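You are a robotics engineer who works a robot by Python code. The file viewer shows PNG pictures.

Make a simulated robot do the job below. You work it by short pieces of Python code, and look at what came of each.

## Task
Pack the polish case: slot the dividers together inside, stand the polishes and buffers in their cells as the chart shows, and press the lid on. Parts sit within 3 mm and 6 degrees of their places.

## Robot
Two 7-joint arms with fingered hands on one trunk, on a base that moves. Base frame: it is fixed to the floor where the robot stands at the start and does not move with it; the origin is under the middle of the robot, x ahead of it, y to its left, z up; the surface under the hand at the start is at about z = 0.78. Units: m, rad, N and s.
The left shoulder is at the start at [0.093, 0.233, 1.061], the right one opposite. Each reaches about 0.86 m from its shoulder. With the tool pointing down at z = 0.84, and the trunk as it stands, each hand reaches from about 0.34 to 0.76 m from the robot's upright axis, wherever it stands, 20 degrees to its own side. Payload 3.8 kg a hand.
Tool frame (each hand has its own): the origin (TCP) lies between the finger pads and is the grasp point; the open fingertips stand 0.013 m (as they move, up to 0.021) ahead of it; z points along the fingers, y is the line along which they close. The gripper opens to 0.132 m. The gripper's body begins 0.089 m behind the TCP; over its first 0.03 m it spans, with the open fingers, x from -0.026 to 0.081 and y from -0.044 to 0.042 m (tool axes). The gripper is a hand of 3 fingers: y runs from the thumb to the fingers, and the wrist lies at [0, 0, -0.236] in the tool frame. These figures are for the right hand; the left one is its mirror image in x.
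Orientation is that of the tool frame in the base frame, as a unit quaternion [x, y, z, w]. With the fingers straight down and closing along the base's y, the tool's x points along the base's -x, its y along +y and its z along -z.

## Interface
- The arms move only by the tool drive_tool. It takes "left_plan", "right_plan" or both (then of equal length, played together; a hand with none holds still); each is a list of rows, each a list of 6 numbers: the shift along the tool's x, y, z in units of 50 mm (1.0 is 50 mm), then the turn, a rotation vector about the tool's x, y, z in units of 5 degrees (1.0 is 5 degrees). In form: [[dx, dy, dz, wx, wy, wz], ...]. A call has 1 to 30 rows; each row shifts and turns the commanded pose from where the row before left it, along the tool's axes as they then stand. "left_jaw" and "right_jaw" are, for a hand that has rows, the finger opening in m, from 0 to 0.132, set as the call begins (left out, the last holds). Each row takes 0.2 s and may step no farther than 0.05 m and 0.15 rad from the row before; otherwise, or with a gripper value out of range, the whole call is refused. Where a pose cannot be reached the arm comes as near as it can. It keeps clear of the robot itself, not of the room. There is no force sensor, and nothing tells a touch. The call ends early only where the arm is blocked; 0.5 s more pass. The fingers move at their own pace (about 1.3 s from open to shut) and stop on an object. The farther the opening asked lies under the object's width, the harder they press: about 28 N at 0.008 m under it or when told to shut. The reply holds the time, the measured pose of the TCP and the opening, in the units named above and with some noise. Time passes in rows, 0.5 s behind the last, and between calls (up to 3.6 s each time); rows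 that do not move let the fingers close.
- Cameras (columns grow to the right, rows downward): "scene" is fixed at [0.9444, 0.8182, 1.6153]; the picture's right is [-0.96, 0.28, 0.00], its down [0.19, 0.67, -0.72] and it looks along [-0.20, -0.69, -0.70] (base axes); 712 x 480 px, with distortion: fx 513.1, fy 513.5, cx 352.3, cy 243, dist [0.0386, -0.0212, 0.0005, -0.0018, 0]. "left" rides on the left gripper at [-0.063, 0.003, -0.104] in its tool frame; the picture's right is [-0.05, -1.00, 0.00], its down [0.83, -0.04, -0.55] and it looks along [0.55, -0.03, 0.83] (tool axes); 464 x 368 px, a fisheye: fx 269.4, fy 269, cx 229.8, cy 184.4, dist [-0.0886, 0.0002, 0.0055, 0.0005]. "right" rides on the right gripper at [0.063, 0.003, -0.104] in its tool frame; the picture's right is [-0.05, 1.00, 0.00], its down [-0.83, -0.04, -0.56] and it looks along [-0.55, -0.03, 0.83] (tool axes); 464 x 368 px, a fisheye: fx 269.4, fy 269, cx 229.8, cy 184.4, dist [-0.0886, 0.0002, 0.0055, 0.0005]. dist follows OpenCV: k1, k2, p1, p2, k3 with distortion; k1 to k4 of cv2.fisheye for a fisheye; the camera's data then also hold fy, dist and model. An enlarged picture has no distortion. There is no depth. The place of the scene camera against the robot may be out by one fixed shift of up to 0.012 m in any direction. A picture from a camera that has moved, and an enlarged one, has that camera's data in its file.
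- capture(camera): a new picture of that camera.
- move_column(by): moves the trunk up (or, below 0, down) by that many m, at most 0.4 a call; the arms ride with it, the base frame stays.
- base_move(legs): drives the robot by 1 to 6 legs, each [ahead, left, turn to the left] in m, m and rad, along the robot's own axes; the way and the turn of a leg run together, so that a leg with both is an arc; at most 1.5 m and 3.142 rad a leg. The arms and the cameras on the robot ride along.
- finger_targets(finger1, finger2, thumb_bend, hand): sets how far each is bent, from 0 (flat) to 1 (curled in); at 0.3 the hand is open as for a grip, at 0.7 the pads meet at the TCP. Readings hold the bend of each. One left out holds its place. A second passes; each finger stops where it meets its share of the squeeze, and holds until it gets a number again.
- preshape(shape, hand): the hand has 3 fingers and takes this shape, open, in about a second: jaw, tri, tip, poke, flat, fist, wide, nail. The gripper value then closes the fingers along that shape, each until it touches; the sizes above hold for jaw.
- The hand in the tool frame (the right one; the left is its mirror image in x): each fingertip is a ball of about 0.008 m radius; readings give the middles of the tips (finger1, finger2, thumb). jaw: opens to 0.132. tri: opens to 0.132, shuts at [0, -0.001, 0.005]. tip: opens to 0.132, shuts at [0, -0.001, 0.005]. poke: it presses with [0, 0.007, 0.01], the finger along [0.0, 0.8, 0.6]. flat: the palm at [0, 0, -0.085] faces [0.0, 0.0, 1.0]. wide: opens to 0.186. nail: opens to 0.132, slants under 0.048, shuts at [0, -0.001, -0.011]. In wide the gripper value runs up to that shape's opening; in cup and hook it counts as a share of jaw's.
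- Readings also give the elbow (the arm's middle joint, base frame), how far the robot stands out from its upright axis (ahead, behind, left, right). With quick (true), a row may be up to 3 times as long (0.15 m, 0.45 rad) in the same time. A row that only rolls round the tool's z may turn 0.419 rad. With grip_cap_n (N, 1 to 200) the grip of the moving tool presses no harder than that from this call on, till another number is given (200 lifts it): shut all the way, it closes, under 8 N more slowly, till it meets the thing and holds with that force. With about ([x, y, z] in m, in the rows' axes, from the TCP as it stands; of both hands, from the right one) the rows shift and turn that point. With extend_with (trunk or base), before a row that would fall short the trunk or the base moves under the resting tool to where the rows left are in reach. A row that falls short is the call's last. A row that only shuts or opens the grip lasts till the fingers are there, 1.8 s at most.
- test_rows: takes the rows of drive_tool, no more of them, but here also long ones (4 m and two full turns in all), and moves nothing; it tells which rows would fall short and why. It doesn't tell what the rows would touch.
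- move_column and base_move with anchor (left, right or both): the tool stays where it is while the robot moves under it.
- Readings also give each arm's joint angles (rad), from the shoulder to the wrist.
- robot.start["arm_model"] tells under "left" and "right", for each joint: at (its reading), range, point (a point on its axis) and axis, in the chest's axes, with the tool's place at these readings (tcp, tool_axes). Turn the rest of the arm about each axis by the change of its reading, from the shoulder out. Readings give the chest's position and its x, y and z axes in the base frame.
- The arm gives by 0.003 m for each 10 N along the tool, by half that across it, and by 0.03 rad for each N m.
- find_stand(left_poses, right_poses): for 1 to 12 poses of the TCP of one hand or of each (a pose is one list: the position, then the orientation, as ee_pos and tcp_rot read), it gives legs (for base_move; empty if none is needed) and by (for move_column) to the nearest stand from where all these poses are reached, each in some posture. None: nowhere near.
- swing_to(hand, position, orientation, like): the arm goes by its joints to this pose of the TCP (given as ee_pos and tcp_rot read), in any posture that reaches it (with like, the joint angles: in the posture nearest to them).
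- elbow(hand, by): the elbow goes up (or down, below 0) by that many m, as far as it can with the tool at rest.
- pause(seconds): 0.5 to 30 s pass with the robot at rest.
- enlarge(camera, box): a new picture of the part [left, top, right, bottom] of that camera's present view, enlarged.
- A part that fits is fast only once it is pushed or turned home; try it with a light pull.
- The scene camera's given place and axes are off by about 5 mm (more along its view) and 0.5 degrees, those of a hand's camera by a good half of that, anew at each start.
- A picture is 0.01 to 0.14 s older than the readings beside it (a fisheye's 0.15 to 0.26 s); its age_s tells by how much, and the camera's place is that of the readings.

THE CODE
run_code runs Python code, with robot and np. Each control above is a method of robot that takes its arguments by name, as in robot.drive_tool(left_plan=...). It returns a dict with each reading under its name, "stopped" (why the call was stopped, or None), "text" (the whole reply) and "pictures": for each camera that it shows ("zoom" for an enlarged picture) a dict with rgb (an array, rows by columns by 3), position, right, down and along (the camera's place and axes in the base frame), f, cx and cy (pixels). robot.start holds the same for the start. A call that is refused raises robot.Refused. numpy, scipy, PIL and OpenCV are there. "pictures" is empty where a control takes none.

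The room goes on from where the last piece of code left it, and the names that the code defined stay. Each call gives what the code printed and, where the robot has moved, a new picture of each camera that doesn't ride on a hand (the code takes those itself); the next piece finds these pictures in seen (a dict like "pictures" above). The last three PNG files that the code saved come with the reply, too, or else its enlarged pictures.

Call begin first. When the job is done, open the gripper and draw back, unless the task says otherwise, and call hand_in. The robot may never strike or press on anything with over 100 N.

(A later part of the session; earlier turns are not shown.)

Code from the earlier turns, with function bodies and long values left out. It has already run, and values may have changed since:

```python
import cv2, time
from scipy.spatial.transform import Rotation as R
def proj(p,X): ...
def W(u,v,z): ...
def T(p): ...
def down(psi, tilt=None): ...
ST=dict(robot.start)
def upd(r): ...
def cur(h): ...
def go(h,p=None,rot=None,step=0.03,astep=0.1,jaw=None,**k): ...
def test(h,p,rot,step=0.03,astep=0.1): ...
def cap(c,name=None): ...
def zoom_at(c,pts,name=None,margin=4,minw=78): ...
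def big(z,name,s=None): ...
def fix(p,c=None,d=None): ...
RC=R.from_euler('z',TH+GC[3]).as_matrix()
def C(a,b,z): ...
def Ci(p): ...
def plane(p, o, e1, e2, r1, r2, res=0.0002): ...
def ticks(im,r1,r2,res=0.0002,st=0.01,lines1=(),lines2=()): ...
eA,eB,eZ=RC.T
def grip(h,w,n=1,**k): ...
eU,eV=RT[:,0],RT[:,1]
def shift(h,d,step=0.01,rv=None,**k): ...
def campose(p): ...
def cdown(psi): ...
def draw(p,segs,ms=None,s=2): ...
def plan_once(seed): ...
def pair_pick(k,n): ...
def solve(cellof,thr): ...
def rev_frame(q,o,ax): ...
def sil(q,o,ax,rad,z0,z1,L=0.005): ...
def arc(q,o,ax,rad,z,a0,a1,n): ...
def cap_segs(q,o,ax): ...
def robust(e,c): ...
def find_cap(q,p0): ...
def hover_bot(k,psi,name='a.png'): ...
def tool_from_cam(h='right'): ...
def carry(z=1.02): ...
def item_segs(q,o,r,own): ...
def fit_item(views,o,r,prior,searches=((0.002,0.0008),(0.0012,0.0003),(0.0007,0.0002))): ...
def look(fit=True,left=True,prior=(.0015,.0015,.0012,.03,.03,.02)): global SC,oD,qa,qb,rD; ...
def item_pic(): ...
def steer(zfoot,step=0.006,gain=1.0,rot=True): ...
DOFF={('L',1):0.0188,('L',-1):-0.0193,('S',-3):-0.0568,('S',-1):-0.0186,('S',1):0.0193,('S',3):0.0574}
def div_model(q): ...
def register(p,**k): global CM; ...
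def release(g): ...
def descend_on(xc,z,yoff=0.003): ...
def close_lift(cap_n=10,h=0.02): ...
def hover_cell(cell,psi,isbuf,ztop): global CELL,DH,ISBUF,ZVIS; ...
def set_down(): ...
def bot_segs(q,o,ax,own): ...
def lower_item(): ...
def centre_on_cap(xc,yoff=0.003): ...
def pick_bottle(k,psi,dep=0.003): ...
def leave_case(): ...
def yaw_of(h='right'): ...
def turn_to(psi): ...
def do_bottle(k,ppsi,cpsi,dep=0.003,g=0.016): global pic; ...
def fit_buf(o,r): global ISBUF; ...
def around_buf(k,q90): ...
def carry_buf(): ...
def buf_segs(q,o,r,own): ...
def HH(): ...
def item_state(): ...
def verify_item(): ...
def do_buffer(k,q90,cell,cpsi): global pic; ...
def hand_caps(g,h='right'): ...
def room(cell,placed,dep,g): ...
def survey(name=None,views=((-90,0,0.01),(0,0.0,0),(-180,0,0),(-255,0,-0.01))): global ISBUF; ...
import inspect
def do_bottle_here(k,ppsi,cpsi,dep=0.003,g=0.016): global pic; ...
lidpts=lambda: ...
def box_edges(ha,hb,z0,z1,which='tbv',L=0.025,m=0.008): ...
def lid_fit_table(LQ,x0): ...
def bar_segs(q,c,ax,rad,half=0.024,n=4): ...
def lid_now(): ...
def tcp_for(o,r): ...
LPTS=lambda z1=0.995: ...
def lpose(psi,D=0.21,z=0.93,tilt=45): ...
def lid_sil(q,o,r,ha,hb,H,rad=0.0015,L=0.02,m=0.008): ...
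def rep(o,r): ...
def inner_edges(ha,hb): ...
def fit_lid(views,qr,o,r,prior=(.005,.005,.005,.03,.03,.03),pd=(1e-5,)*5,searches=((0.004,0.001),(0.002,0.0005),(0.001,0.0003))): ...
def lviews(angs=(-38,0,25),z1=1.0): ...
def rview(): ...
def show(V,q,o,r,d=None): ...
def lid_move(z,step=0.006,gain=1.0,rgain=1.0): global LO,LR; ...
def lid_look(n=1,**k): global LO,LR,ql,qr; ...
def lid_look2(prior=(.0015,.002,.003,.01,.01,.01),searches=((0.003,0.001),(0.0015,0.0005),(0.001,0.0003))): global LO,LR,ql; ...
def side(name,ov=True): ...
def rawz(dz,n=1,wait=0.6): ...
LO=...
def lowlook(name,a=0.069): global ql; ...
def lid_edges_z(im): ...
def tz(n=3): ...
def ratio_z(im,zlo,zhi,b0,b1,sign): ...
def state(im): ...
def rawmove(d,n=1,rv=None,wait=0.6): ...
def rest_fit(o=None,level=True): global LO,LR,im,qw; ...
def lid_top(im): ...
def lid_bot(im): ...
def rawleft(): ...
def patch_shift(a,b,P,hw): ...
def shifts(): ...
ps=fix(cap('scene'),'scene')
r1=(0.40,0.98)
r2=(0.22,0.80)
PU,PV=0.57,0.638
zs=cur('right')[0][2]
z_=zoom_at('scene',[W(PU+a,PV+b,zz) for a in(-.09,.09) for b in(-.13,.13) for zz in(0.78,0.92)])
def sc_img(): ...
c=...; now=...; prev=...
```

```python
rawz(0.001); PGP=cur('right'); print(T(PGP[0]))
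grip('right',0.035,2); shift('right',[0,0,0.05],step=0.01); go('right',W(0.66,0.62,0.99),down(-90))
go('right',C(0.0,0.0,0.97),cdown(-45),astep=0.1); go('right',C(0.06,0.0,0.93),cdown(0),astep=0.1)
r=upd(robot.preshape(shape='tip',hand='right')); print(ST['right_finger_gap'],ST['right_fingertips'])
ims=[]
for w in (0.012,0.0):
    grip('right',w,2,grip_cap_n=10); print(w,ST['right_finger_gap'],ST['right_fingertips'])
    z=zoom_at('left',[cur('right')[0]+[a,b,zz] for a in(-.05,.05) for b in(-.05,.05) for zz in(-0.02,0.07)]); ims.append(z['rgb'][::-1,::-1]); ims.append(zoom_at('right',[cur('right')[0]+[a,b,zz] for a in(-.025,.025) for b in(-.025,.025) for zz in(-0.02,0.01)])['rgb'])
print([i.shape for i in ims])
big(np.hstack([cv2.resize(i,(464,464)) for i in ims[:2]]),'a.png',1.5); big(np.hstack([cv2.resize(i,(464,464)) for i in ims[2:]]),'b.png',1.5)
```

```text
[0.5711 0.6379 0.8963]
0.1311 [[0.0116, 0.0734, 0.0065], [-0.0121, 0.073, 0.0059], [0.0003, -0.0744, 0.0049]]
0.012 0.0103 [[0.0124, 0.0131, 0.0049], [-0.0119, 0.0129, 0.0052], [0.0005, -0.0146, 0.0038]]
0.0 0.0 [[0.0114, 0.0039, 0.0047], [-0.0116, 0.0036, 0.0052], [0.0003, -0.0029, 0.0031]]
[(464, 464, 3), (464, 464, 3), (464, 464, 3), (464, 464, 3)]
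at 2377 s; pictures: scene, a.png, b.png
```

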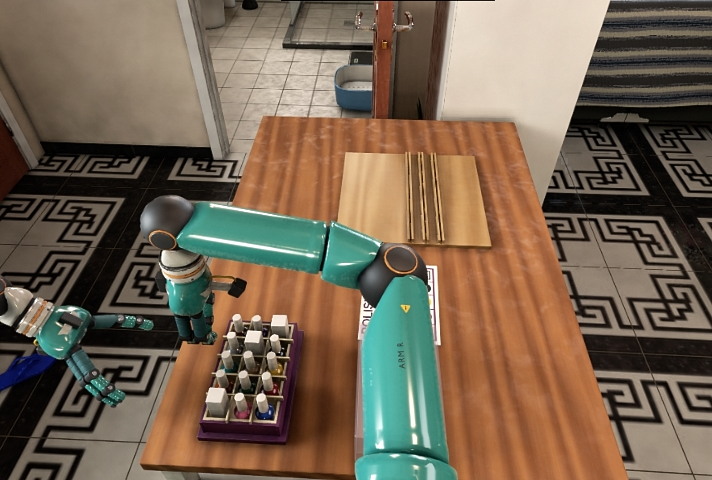

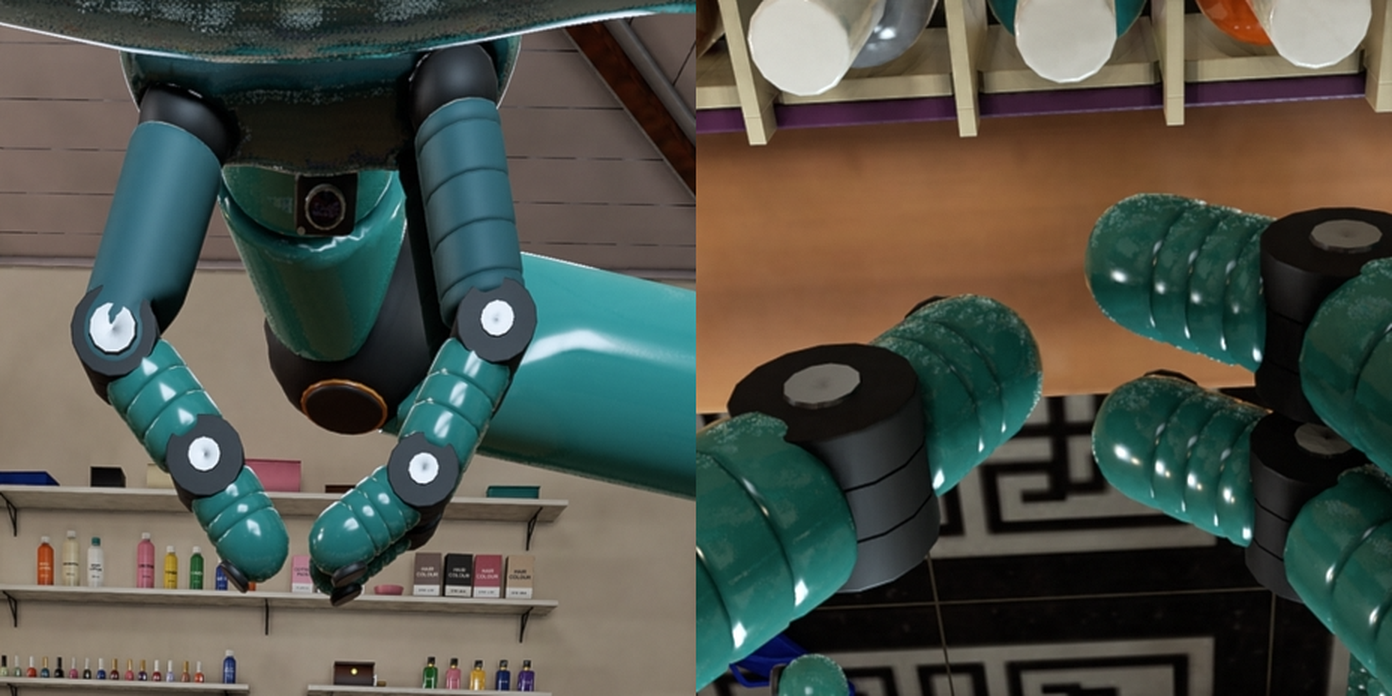

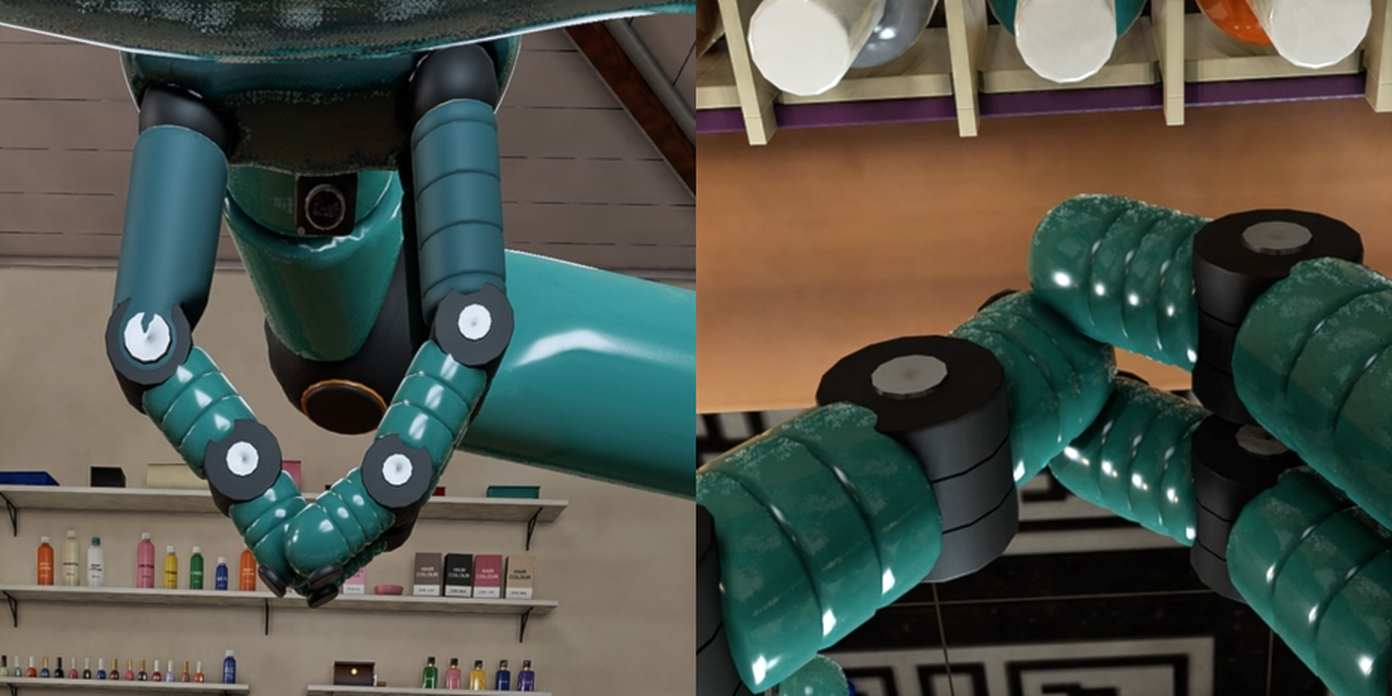

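```python
upd(robot.preshape(shape='jaw',hand='right'))
go('right',C(0.02,0.0,0.92),cdown(0)); go('left',*lpose(0,0.22,0.88,52),step=0.02)
ims=[]
for w in (0.132,0.104):
    grip('right',w,2); upd(robot.pause(seconds=0.5)); print(w,ST['right_finger_gap'],ST['right_fingertips'])
    p,r=cur('right')
    z=fix(zoom_at('left',[p+RC@[a,b,zz] for a in(-.02,.02) for b in(-.1,.1) for zz in(-0.03,0.1)]))
    r1=(-.1,.1); r2=(-.025,.075)
    ims.append(ticks(plane(z,p,r.apply([0,1,0]),-r.apply([0,0,1]),r1,r2),r1,r2))
big(np.vstack(ims),'a.png')
```

```text
0.132 0.1307 [[0.0124, 0.0736, 0.0048], [-0.012, 0.0737, 0.0044], [-0.0006, -0.0751, 0.0036]]
0.104 0.104 [[0.012, 0.0601, 0.0065], [-0.0126, 0.0597, 0.0059], [-0.0001, -0.0611, 0.0046]]
at 2385 s; pictures: scene, a.png
```

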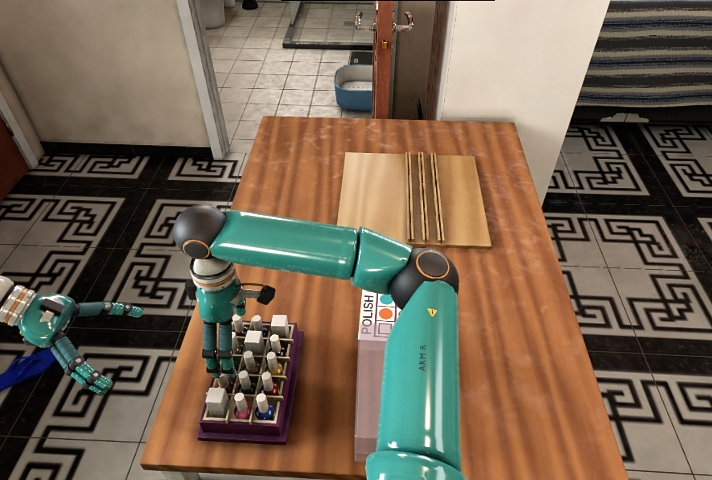

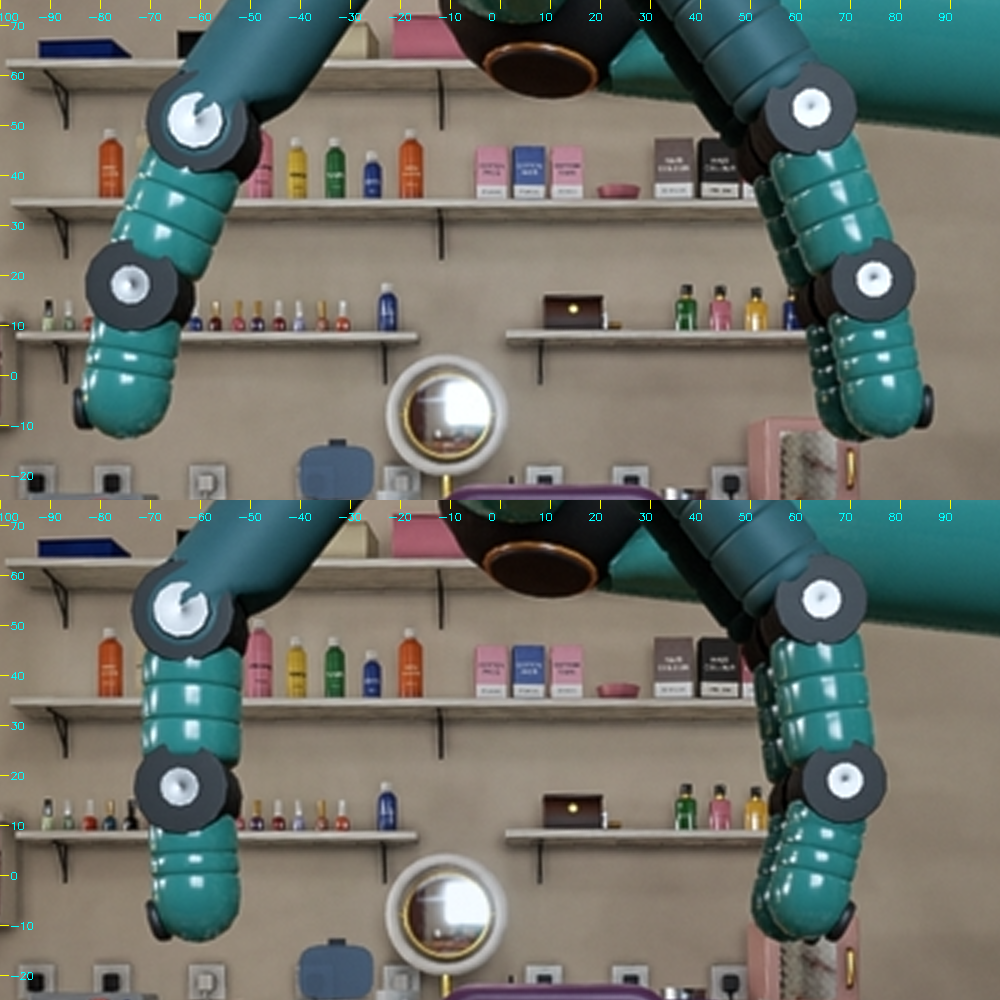

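```python
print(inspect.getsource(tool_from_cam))
def span_pose(P,dirv,fi,ztip,psi0):
    tips=np.array(ST['right_fingertips']); F,Tt=tips[fi],tips[2]
    r0=cdown(psi0); v=r0.apply(F-Tt); d=dirv*np.sign(v@dirv)
    ang=np.arctan2(np.cross(v,d)[2],v[:2]@d[:2]); r=R.from_rotvec([0,0,ang])*r0
    m=r.apply((F+Tt)/2); p=np.array(P)-m; p[2]=ztip-m[2]
    return p,r
def tool_seen():
    q=register(fix(robot.enlarge(camera='right',box=[100,0,370,270])['pictures']['zoom'],'right'),dots=False)
    return tool_from_cam(q),q
def servo(p,r,n=3,tol=0.0006,zonly=False):
    for i in range(n):
        (p0,r0),q=tool_seen(); e=p-p0; a=(r*r0.inv()).as_rotvec()
        print('   err',np.round(RC.T@e*1000,1),np.round(np.degrees(a),2),q['n'])
        if np.abs(e).max()<tol and np.abs(a).max()<0.006: break
        if i<n-1: rawmove(e*0.8,1,rv=a*0.7 if np.abs(a).max()>0.006 else None,wait=0.5)
    return q
grip('right',0.132,2); go('right',C(0,0.02,0.93),cdown(-45)); go('right',C(0,0.02,0.93),cdown(-90))
go('left',*lpose(-20,0.22,0.89,45),step=0.02)
BD=DOFF[('S',1)]
pt,rt=span_pose(C(0,BD,0),eA,1,0.838,-90); print(Ci(pt),ST['right_fingertips'])
go('right',pt+[0,0,0.05],rt,step=0.015); go('right',pt+[0,0,0.016],rt,step=0.008); upd(robot.pause(seconds=0.5))
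q=servo(pt+[0,0,0.016],rt)
big(q,'a.png',1.7)
zl=fix(zoom_at('left',[C(x,BD+y,zz) for x in(0.03,0.085) for y in(-.04,.04) for zz in(0.82,0.875)])); big(zl['rgb'][::-1,::-1].copy(),'b.png',1.7)
```

```text
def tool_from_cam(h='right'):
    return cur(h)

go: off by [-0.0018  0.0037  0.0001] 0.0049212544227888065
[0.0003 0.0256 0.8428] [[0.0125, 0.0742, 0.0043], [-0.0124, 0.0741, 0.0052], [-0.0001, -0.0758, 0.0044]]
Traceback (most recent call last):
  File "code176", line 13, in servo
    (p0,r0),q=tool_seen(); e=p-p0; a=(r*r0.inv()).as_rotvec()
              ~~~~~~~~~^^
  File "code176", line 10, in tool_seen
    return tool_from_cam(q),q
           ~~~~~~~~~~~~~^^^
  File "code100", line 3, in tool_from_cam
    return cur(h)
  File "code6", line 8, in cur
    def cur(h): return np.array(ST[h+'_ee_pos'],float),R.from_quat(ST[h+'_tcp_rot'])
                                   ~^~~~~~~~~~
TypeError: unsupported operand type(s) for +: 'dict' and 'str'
at 2394 s; pictures: scene, 3839_zoom.png
```

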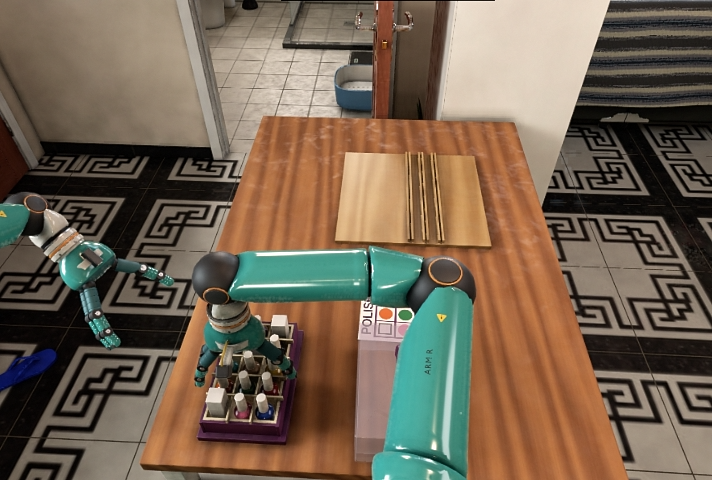

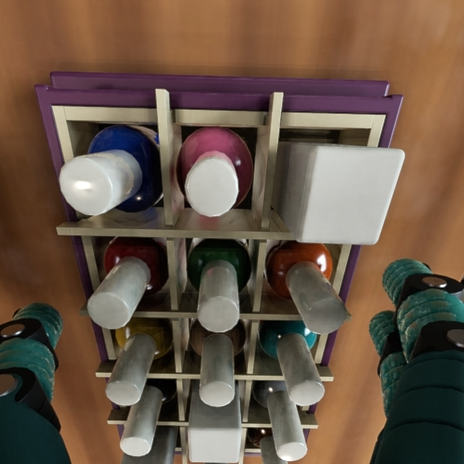

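```python
def tool_seen():
    rr=robot.enlarge(camera='right',box=[100,0,370,270])
    if 'right_ee_pos' in rr: upd(rr)
    p=fix(rr['pictures']['zoom'],'right'); q=register(p,dots=False)
    c0,r0=campose(p); c1,r1=campose(q); pt_,rt_=cur('right'); dR=r1*r0.inv()
    return (c1+dR.apply(pt_-c0),dR*rt_),q
(p0,r0),q=tool_seen(); print(np.round((p0-cur('right')[0])*1000,1),q['n'])
q=servo(pt+[0,0,0.016],rt)
(p0,r0),q=tool_seen(); tips=p0+r0.apply(ST['right_fingertips']); print([np.round(Ci(t)*1000,1) for t in tips])
im=draw(q,[],None,2)
for t in tips:
    uv=(proj(q,t)[0]+0.5)*2; cv2.circle(im,tuple(uv.astype(int)),int(2*q['f']*0.008/((t-q['position'])@q['along'])),(255,0,0),1)
big(im,'a.png')
zl=fix(zoom_at('left',[C(x,BD+y,zz) for x in(0.03,0.085) for y in(-.04,.04) for zz in(0.82,0.875)])); big(zl['rgb'][::-1,::-1].copy(),'b.png',1.7)
```

```text
[-0.1 -0.7  0.5] 33
   err [-1.2 -1.4  0.7] [-0.27  0.02  0.3 ] 33
   err [ 0.2 -0.7 -0.3] [-0.35  0.07  0.28] 33
   err [ 1.5  0.1 -2. ] [ 0.03 -0.17 -0.03] 33
[array([ 71.7,  44.1, 856.2]), array([ 73.7,  19.2, 855.4]), array([-76.7,  19.2, 856.6])]
at 2397 s; pictures: scene, a.png, b.png
```

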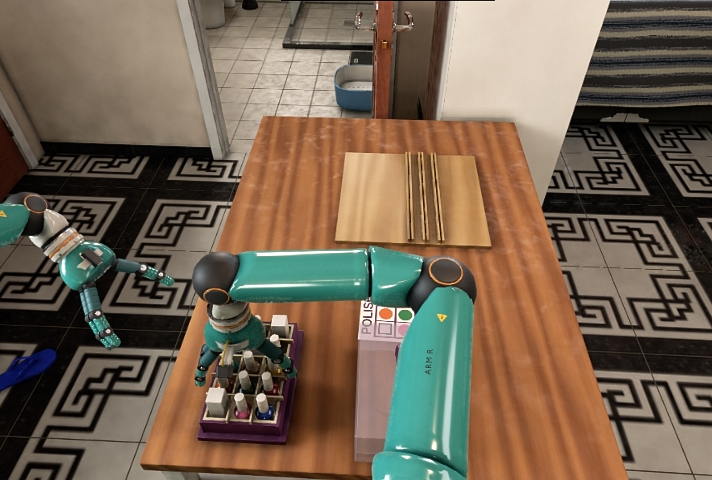

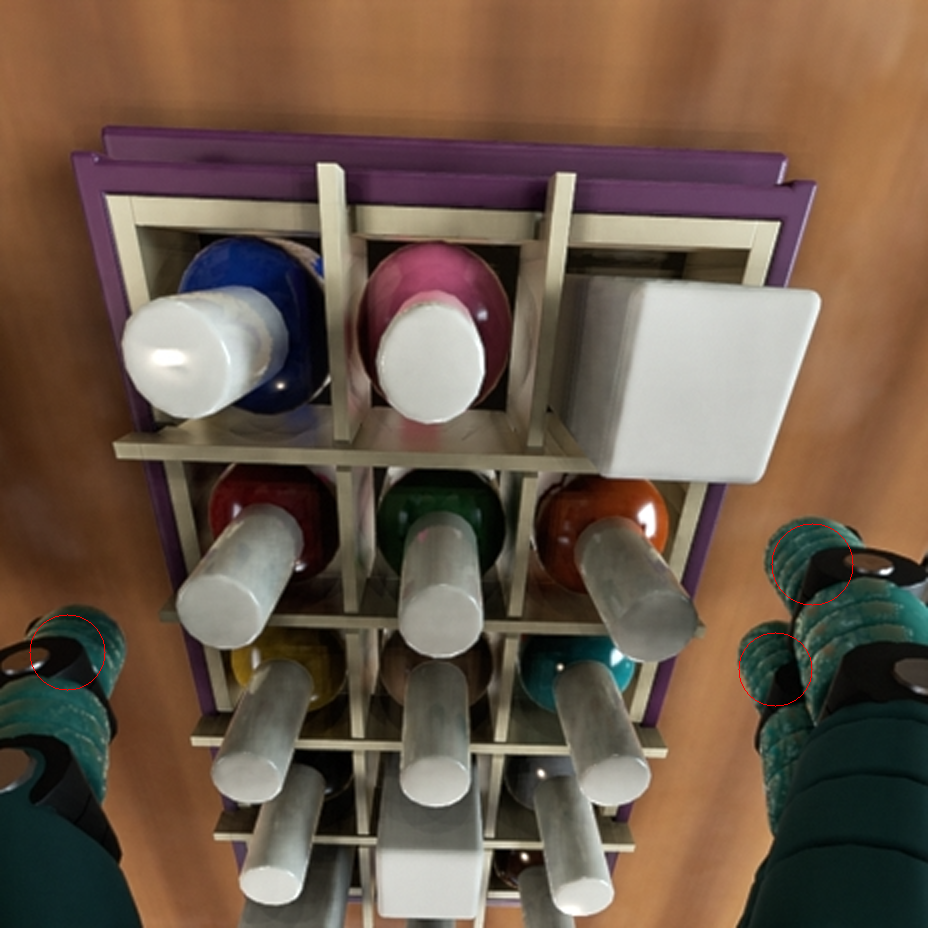

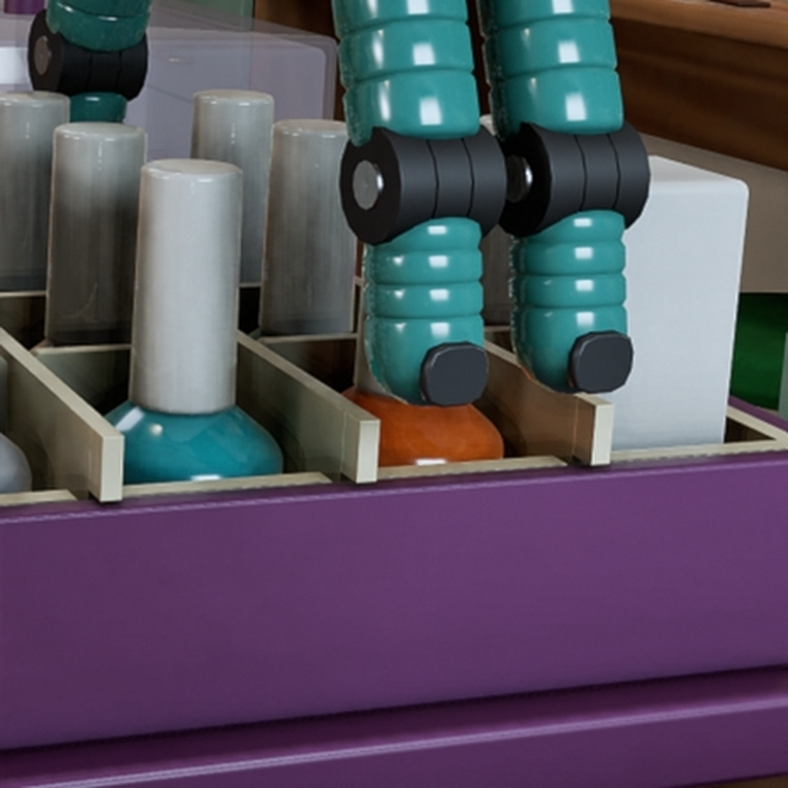

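```python
rawmove(0.001*eA+np.array([0,0,-0.008]),2); rawmove([0,0,-0.009],3)
(p0,r0),q=tool_seen(); tips=p0+r0.apply(ST['right_fingertips']); print([np.round(Ci(t)*1000,1) for t in tips])
p_=robot.capture(camera='left')['pictures']['left']; uv=proj(fix(p_,'left'),[C(x,BD+y,zz) for x in(0.03,0.085) for y in(-.04,.04) for zz in(0.82,0.875)])
ctr=(uv.min(0)+uv.max(0))/2; BOX=[int(x) for x in np.r_[ctr-42,ctr+42]]
def lraw(): return robot.enlarge(camera='left',box=BOX)['pictures']['zoom']
E0=lraw()
grip('right',0.123,2,grip_cap_n=8); upd(robot.pause(seconds=0.5)); print(ST['right_finger_gap'],ST['right_fingertips'])
E1=lraw()
big(np.hstack([E0['rgb'][::-1,::-1],E1['rgb'][::-1,::-1]]),'a.png',1.6)
(p0,r0),q=tool_seen(); big(q,'b.png',1.8); print(np.round(Ci(p0)*1000,1))
```

```text
[array([ 73.5,  44. , 837.5]), array([ 75.5,  19.2, 836.6]), array([-74.9,  18.9, 837.7])]
0.128 [[0.0122, 0.0692, 0.0069], [-0.0114, 0.0701, 0.0056], [-0.0001, -0.0711, 0.0044]]
[ -1.   25.1 842. ]
at 2401 s; pictures: scene, a.png, b.png
```

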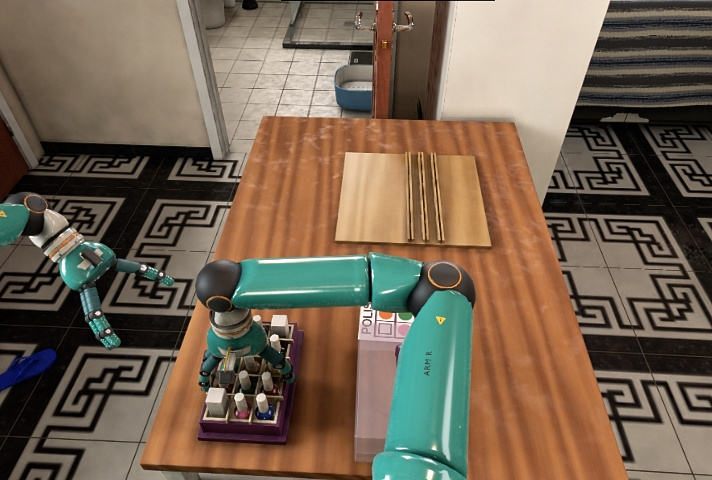

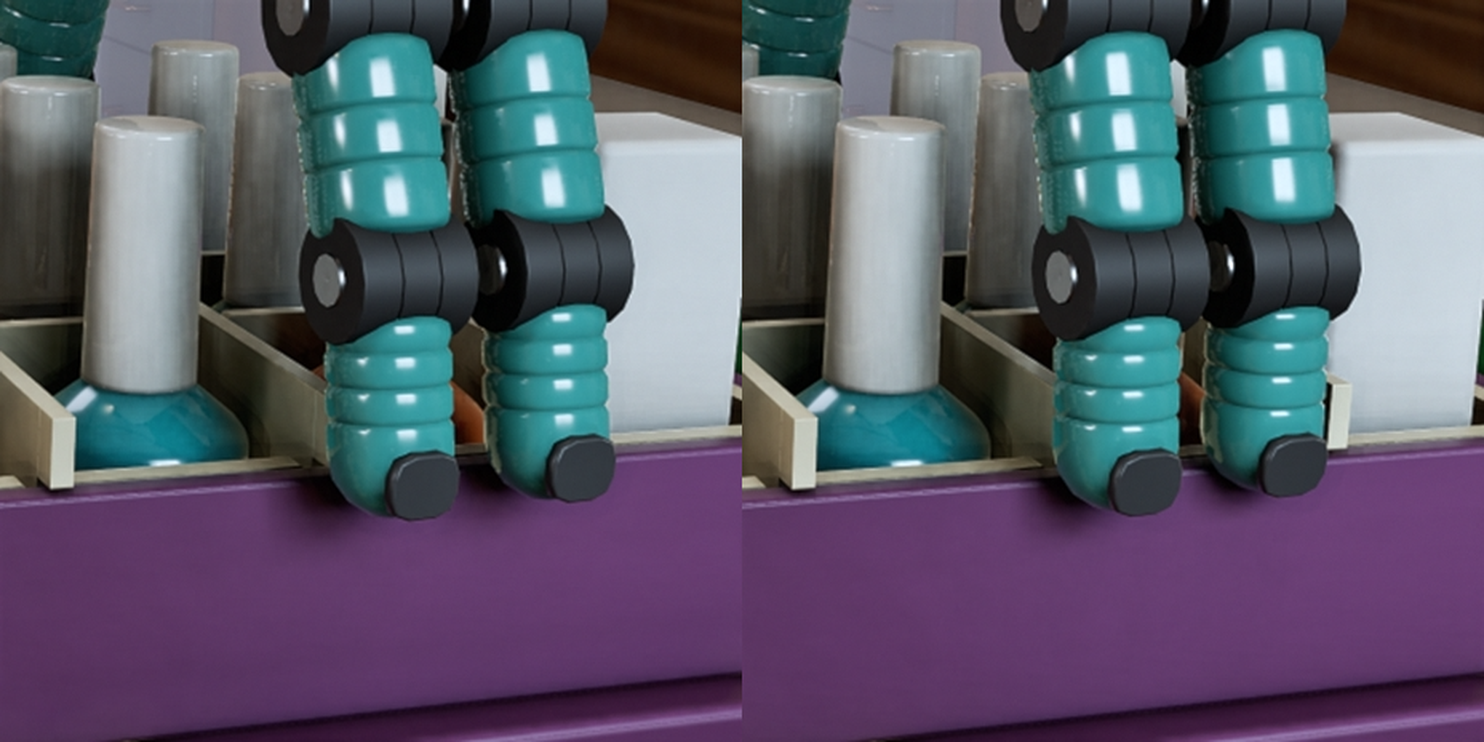

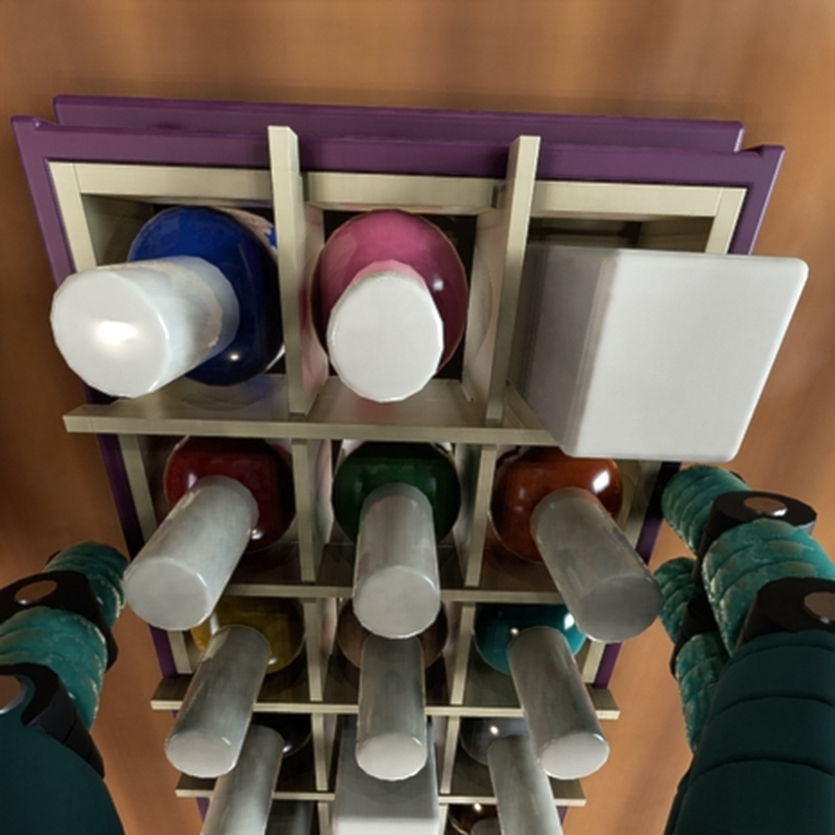

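```python
def edge_h(z,segs):
    q=fix(z,'left'); out=[]
    return q
zq=fix(E1,'left'); ref=zq['rgb'].astype(np.float32).mean(2)
PT={'tip':(C(0.079,BD,0.836),(14,14)),'div':(C(0.048,BD-0.0015,0.8403),(10,16)),'other':(C(0.064,-0.0186,0.8403),(10,14))}
def shifts2():
    z=lraw(); b=z['rgb'].astype(np.float32).mean(2); return {k:patch_shift(ref,b,*v) for k,v in PT.items()},z
ims=[E1['rgb'][::-1,::-1]]
for i in range(2):
    rawz(0.0012); s,z=shifts2(); print(i,s,ST['right_finger_gap']); ims.append(z['rgb'][::-1,::-1])
big(np.hstack([i[130:380,60:400] for i in ims]),'a.png',1.5)
```

```text
0 {'tip': 0.58, 'div': 0.24, 'other': -0.06} 0.1279
1 {'tip': 2.2, 'div': 2.34, 'other': -0.04} 0.1256
at 2404 s; pictures: scene, a.png
```

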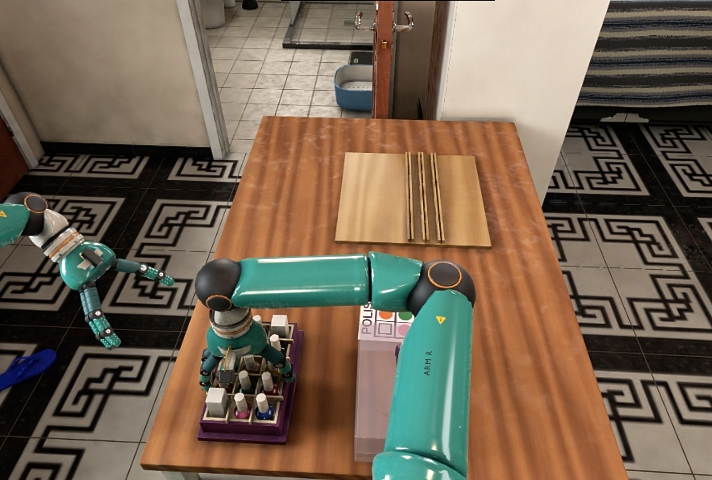

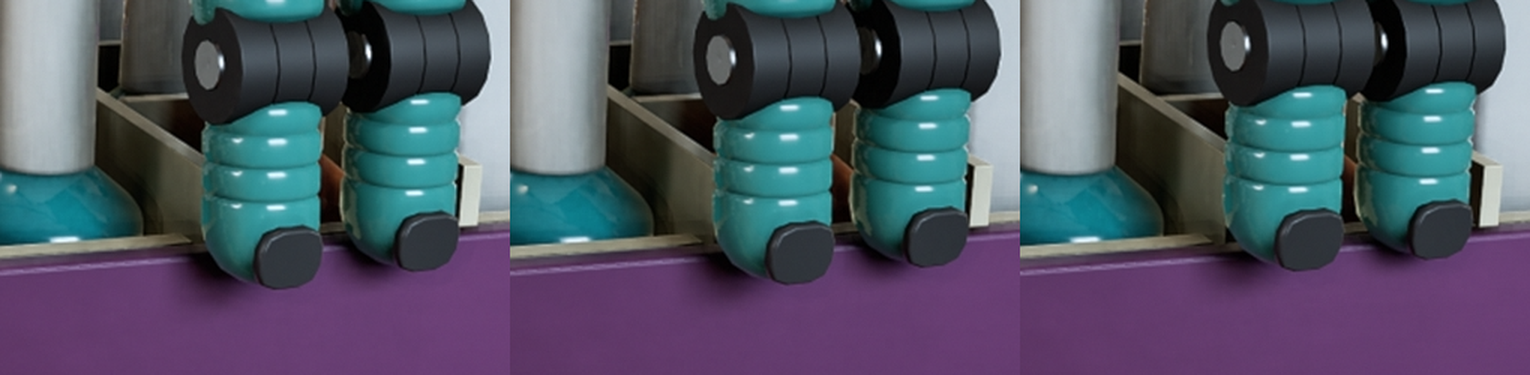

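```python
rawz(-0.0026,n=2); s,z=shifts2(); print('down',s)
grip('right',0.132,2); s,z=shifts2(); print('open',s)
rawz(0.018,n=3)
grip('right',0.107,2,grip_cap_n=200); upd(robot.pause(seconds=0.5)); print(ST['right_finger_gap'],ST['right_fingertips'])
pt2,rt2=span_pose(C(0,BD,0),eA,1,0.8403+0.008+0.005,-90)
q=servo(pt2,rt2)
(p0,r0),q=tool_seen(); tips=p0+r0.apply(ST['right_fingertips']); print([np.round(Ci(t)*1000,1) for t in tips])
s,z=shifts2(); big(np.hstack([z['rgb'][::-1,::-1],q['rgb']]),'a.png',1.6); print(s)
```

```text
down {'tip': 0.81, 'div': 1.44, 'other': -0.03}
open {'tip': -0.8, 'div': 0.11, 'other': 0.09}
0.1054 [[0.0117, 0.0607, 0.0057], [-0.0125, 0.0611, 0.0046], [-0.0007, -0.0613, 0.0043]]
   err [-1.  -0.1 -0.8] [ 0.06 -0.05  0.75] 31
   err [-2.1  0.1  0.8] [ 0.08 -0.03  0.75] 29
   err [ 0.4  1.8 -2.9] [ 0.16 -0.18 -0.11] 28
[array([ 58.3,  41.6, 854.7]), array([ 61.1,  17.6, 855.9]), array([-61.9,  17.3, 856.4])]
{'tip': -1.29, 'div': 0.08, 'other': 0.05}
at 2412 s; pictures: scene, a.png
```

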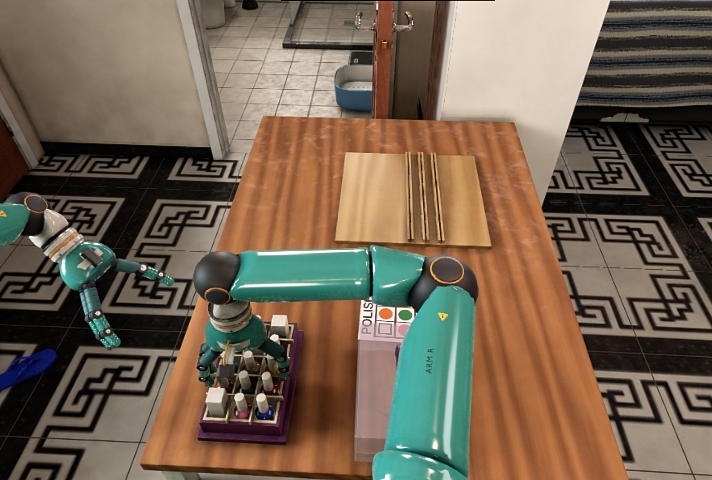

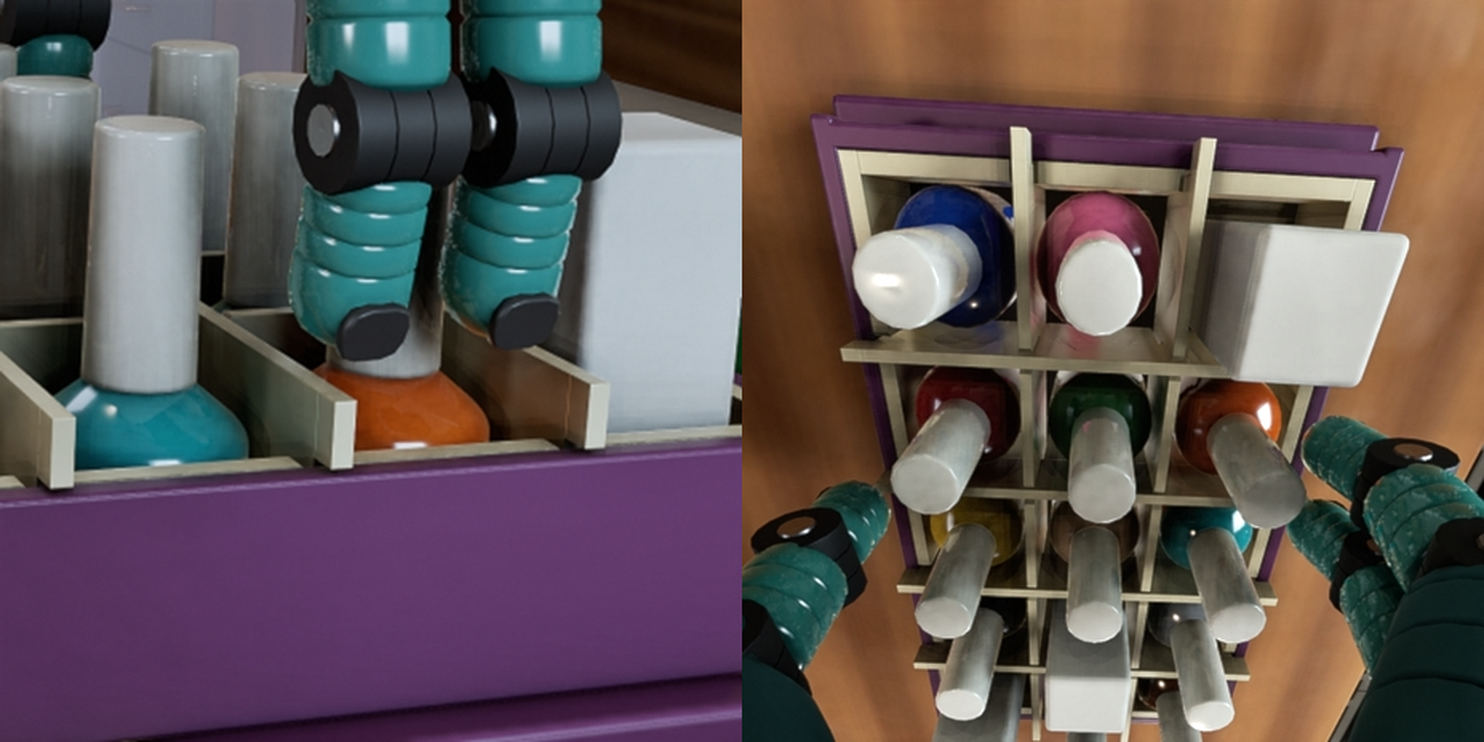

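```python
def tips_seen():
    (p0,r0),q=tool_seen(); return np.array([Ci(t) for t in p0+r0.apply(ST['right_fingertips'])]),q
def press_here(fi,target,F=30,name=None):
    # target: case coordinates of the middle between the pressing tips
    ids=[fi,2] if not isinstance(fi,(list,tuple)) else list(fi)
    for k in range(4):
        t,q=tips_seen(); m=t[ids].mean(0); e=np.array(target)-m[:2]; h=m[2]-0.8483
        print('   tips',np.round(t[ids]*1000,1).tolist(),q['n'])
        if np.abs(e).max()<0.0009 and h<0.0035: break
        rawmove(RC@np.r_[e*0.8,-(h-0.002)*0.9],2,wait=0.5)
    if np.abs(e).max()>0.002: return 'not lined up'
    tot=h+F*0.0003; n=int(np.ceil(tot/0.004)); c=0
    for k in range(n):
        res=rawmove([0,0,-tot/n],2,wait=0.5); c+=tot/n
        t,q=tips_seen(); m2=t[ids].mean(0); print('   cmd %.1f tips moved'%(c*1000),np.round((m2-m)*1000,1),'z',np.round(t[ids,2]*1000,1))
        if res.get('stopped') or np.abs(m2[:2]-m[:2]).max()>0.004 or t[ids,2].min()<0.8445: print('   stop'); break
    upd(robot.pause(seconds=0.5))
    global PIC; PIC=np.hstack([lraw()['rgb'][::-1,::-1],q['rgb']])
    rawmove([0,0,c+0.003],4,wait=0.5); return 'pressed'
print(press_here(1,(0,BD),30)); big(PIC,'a.png',1.6); print(shifts2()[0])
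```

```text
tips [[61.1, 17.6, 855.9], [-61.9, 17.3, 856.4]] 31
   tips [[61.9, 19.8, 850.0], [-61.1, 19.5, 850.4]] 26
   cmd 3.6 tips moved [-0.8  1.1 -3.1] z [846.2 848.1]
   cmd 7.3 tips moved [-0.1  2.9 -3.9] z [845.3 847.3]
   cmd 10.9 tips moved [-1.2 -0.5 -3.4] z [845.9 847.6]
pressed
{'tip': -1.52, 'div': -0.27, 'other': -0.21}
at 2419 s; pictures: scene, a.png
```

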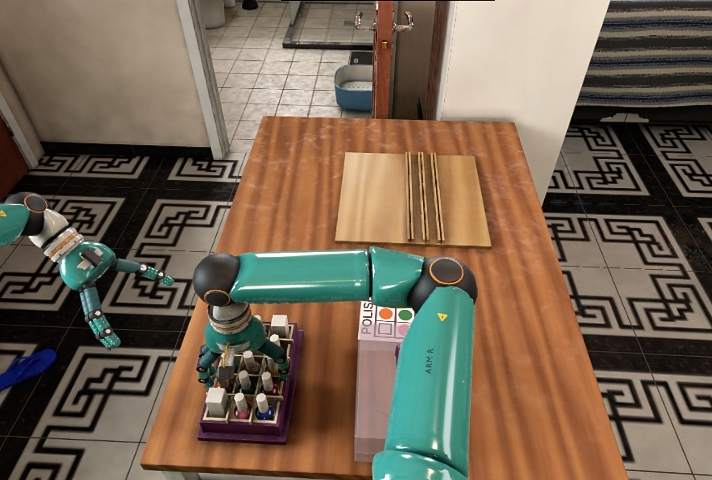

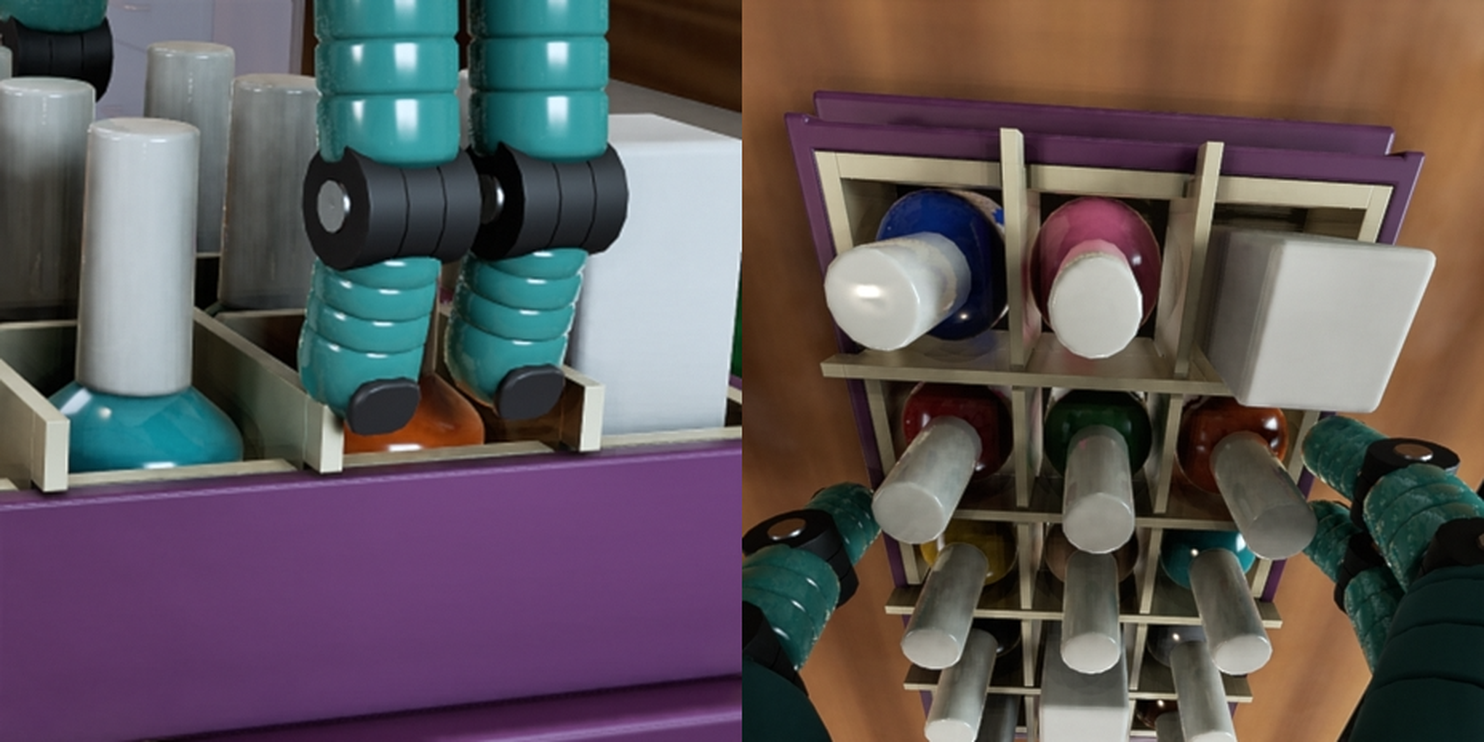

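```python
def pull_test(BD,fi=1,steps=3,dz=0.0008):
    global ref,zq,PT
    rawz(0.006,n=2); grip('right',0.132,2); upd(robot.pause(seconds=0.5))
    pt,rt=span_pose(C(0,BD,0),eA,fi,0.855,-90); (p0,r0),q=tool_seen()
    rawmove(pt-p0,2,rv=(rt*r0.inv()).as_rotvec()*0.7)
    for zt in (0.852,0.845,0.839):
        t,q=tips_seen(); m=t[[fi,2]].mean(0); rawmove(RC@np.r_[(np.array([0,BD])-m[:2])*0.7,zt-m[2]],2,wait=0.5)
    t,q=tips_seen(); print('tips',np.round(t*1000,1).tolist())
    grip('right',0.123,2,grip_cap_n=8); upd(robot.pause(seconds=0.5)); print(ST['right_finger_gap'])
    E1=lraw(); zq=fix(E1,'left'); ref=zq['rgb'].astype(np.float32).mean(2); ims=[E1['rgb'][::-1,::-1]]; c=0
    for i in range(steps):
        rawz(dz); c+=dz; s,z=shifts2(); print(round(c*1000,1),s,ST['right_finger_gap']); ims.append(z['rgb'][::-1,::-1])
        if s['div']>1.0: break
    big(np.hstack([i[130:380,60:400] for i in ims[-3:]]),'a.png',1.5)
    return c
cp=pull_test(BD)
```

```text
tips [[70.8, 43.4, 838.2], [73.4, 18.7, 838.5], [-76.6, 17.4, 839.3]]
0.1258
0.8 {'tip': 0.21, 'div': 0.22, 'other': -0.03} 0.1258
1.6 {'tip': 0.77, 'div': 0.95, 'other': -0.03} 0.1265
2.4 {'tip': 1.07, 'div': 1.17, 'other': -0.02} 0.1263
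at 2431 s; pictures: scene, a.png
```

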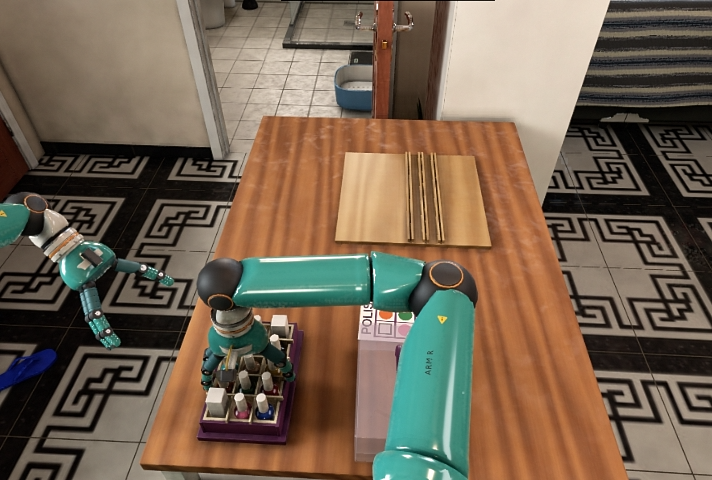

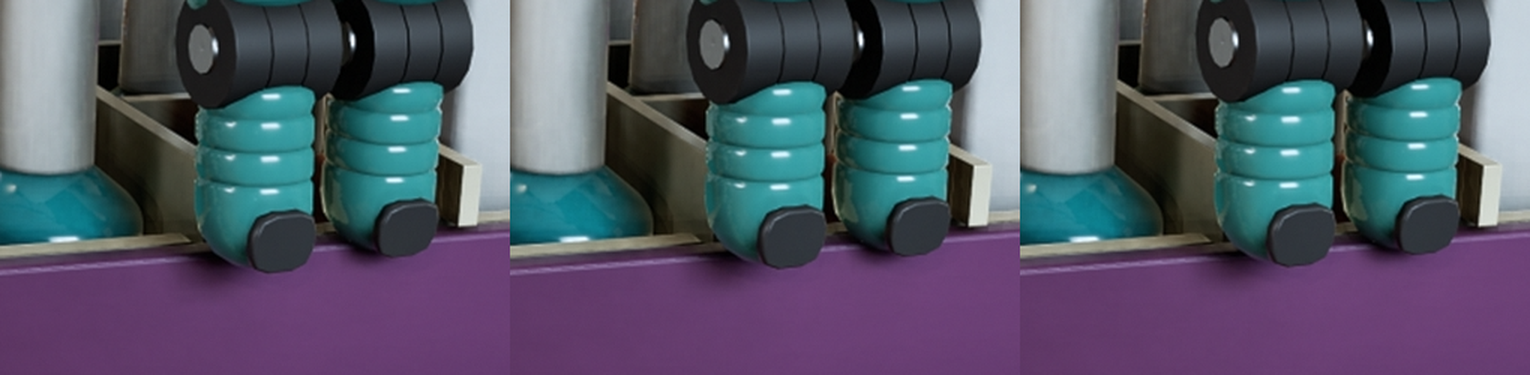

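```python
rawz(-cp-0.0003,n=2); grip('right',0.132,2,grip_cap_n=200); print('open',shifts2()[0])
rawz(0.02,n=3); shift('right',[0,0,0.05],step=0.015)
grip('right',0.104,2)
go('left',*lpose(0,0.29,0.90,45),step=0.025)
def set_lbox(P,h=45):
    global BOX
    p_=robot.capture(camera='left')['pictures']['left']; c=proj(fix(p_,'left'),P)[0]; BOX=[int(x) for x in np.r_[c-h,c+h]]
def over_thumb(a,b,z):
    r=cdown(-90); t=np.array(ST['right_fingertips'][2]); return C(a,b,z)-r.apply(t),r
def press_long(a,b,F=25):
    p,r=over_thumb(a,b,0.905); p0=cur('right')[0]
    if p0[2]<p[2]-0.004: go('right',p0*[1,1,0]+[0,0,p[2]],None,step=0.015)
    go('right',p,r,step=0.025); upd(robot.pause(seconds=0.5))
    for zt in (0.888,0.872,0.860):
        t,q=tips_seen(); m=t[2]; print('  thumb',np.round(m*1000,1),q['n']); rawmove(RC@np.r_[(np.array([a,b])-m[:2])*0.8,zt-m[2]],3,wait=0.5)
    set_lbox(C(a,b,0.85))
    return press_here([2],(a,b),F)
print(press_long(DOFF[('L',-1)],0.0955)); big(PIC,'a.png',1.6)
```

```text
open {'tip': -0.65, 'div': -0.3, 'other': -0.09}
  thumb [-20.6  95.8 905. ] 30
  thumb [-19.2  96.3 887.1] 25
  thumb [-18.8  97.  874. ] 20
   tips [[-18.5, 94.6, 857.6]] 22
   tips [[-19.6, 94.9, 853.7]] 19
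   tips [[-19.5, 96.4, 850.0]] 18
   tips [[-20.1, 91.9, 849.9]] 17
not lined up
at 2450 s; pictures: scene, a.png
```

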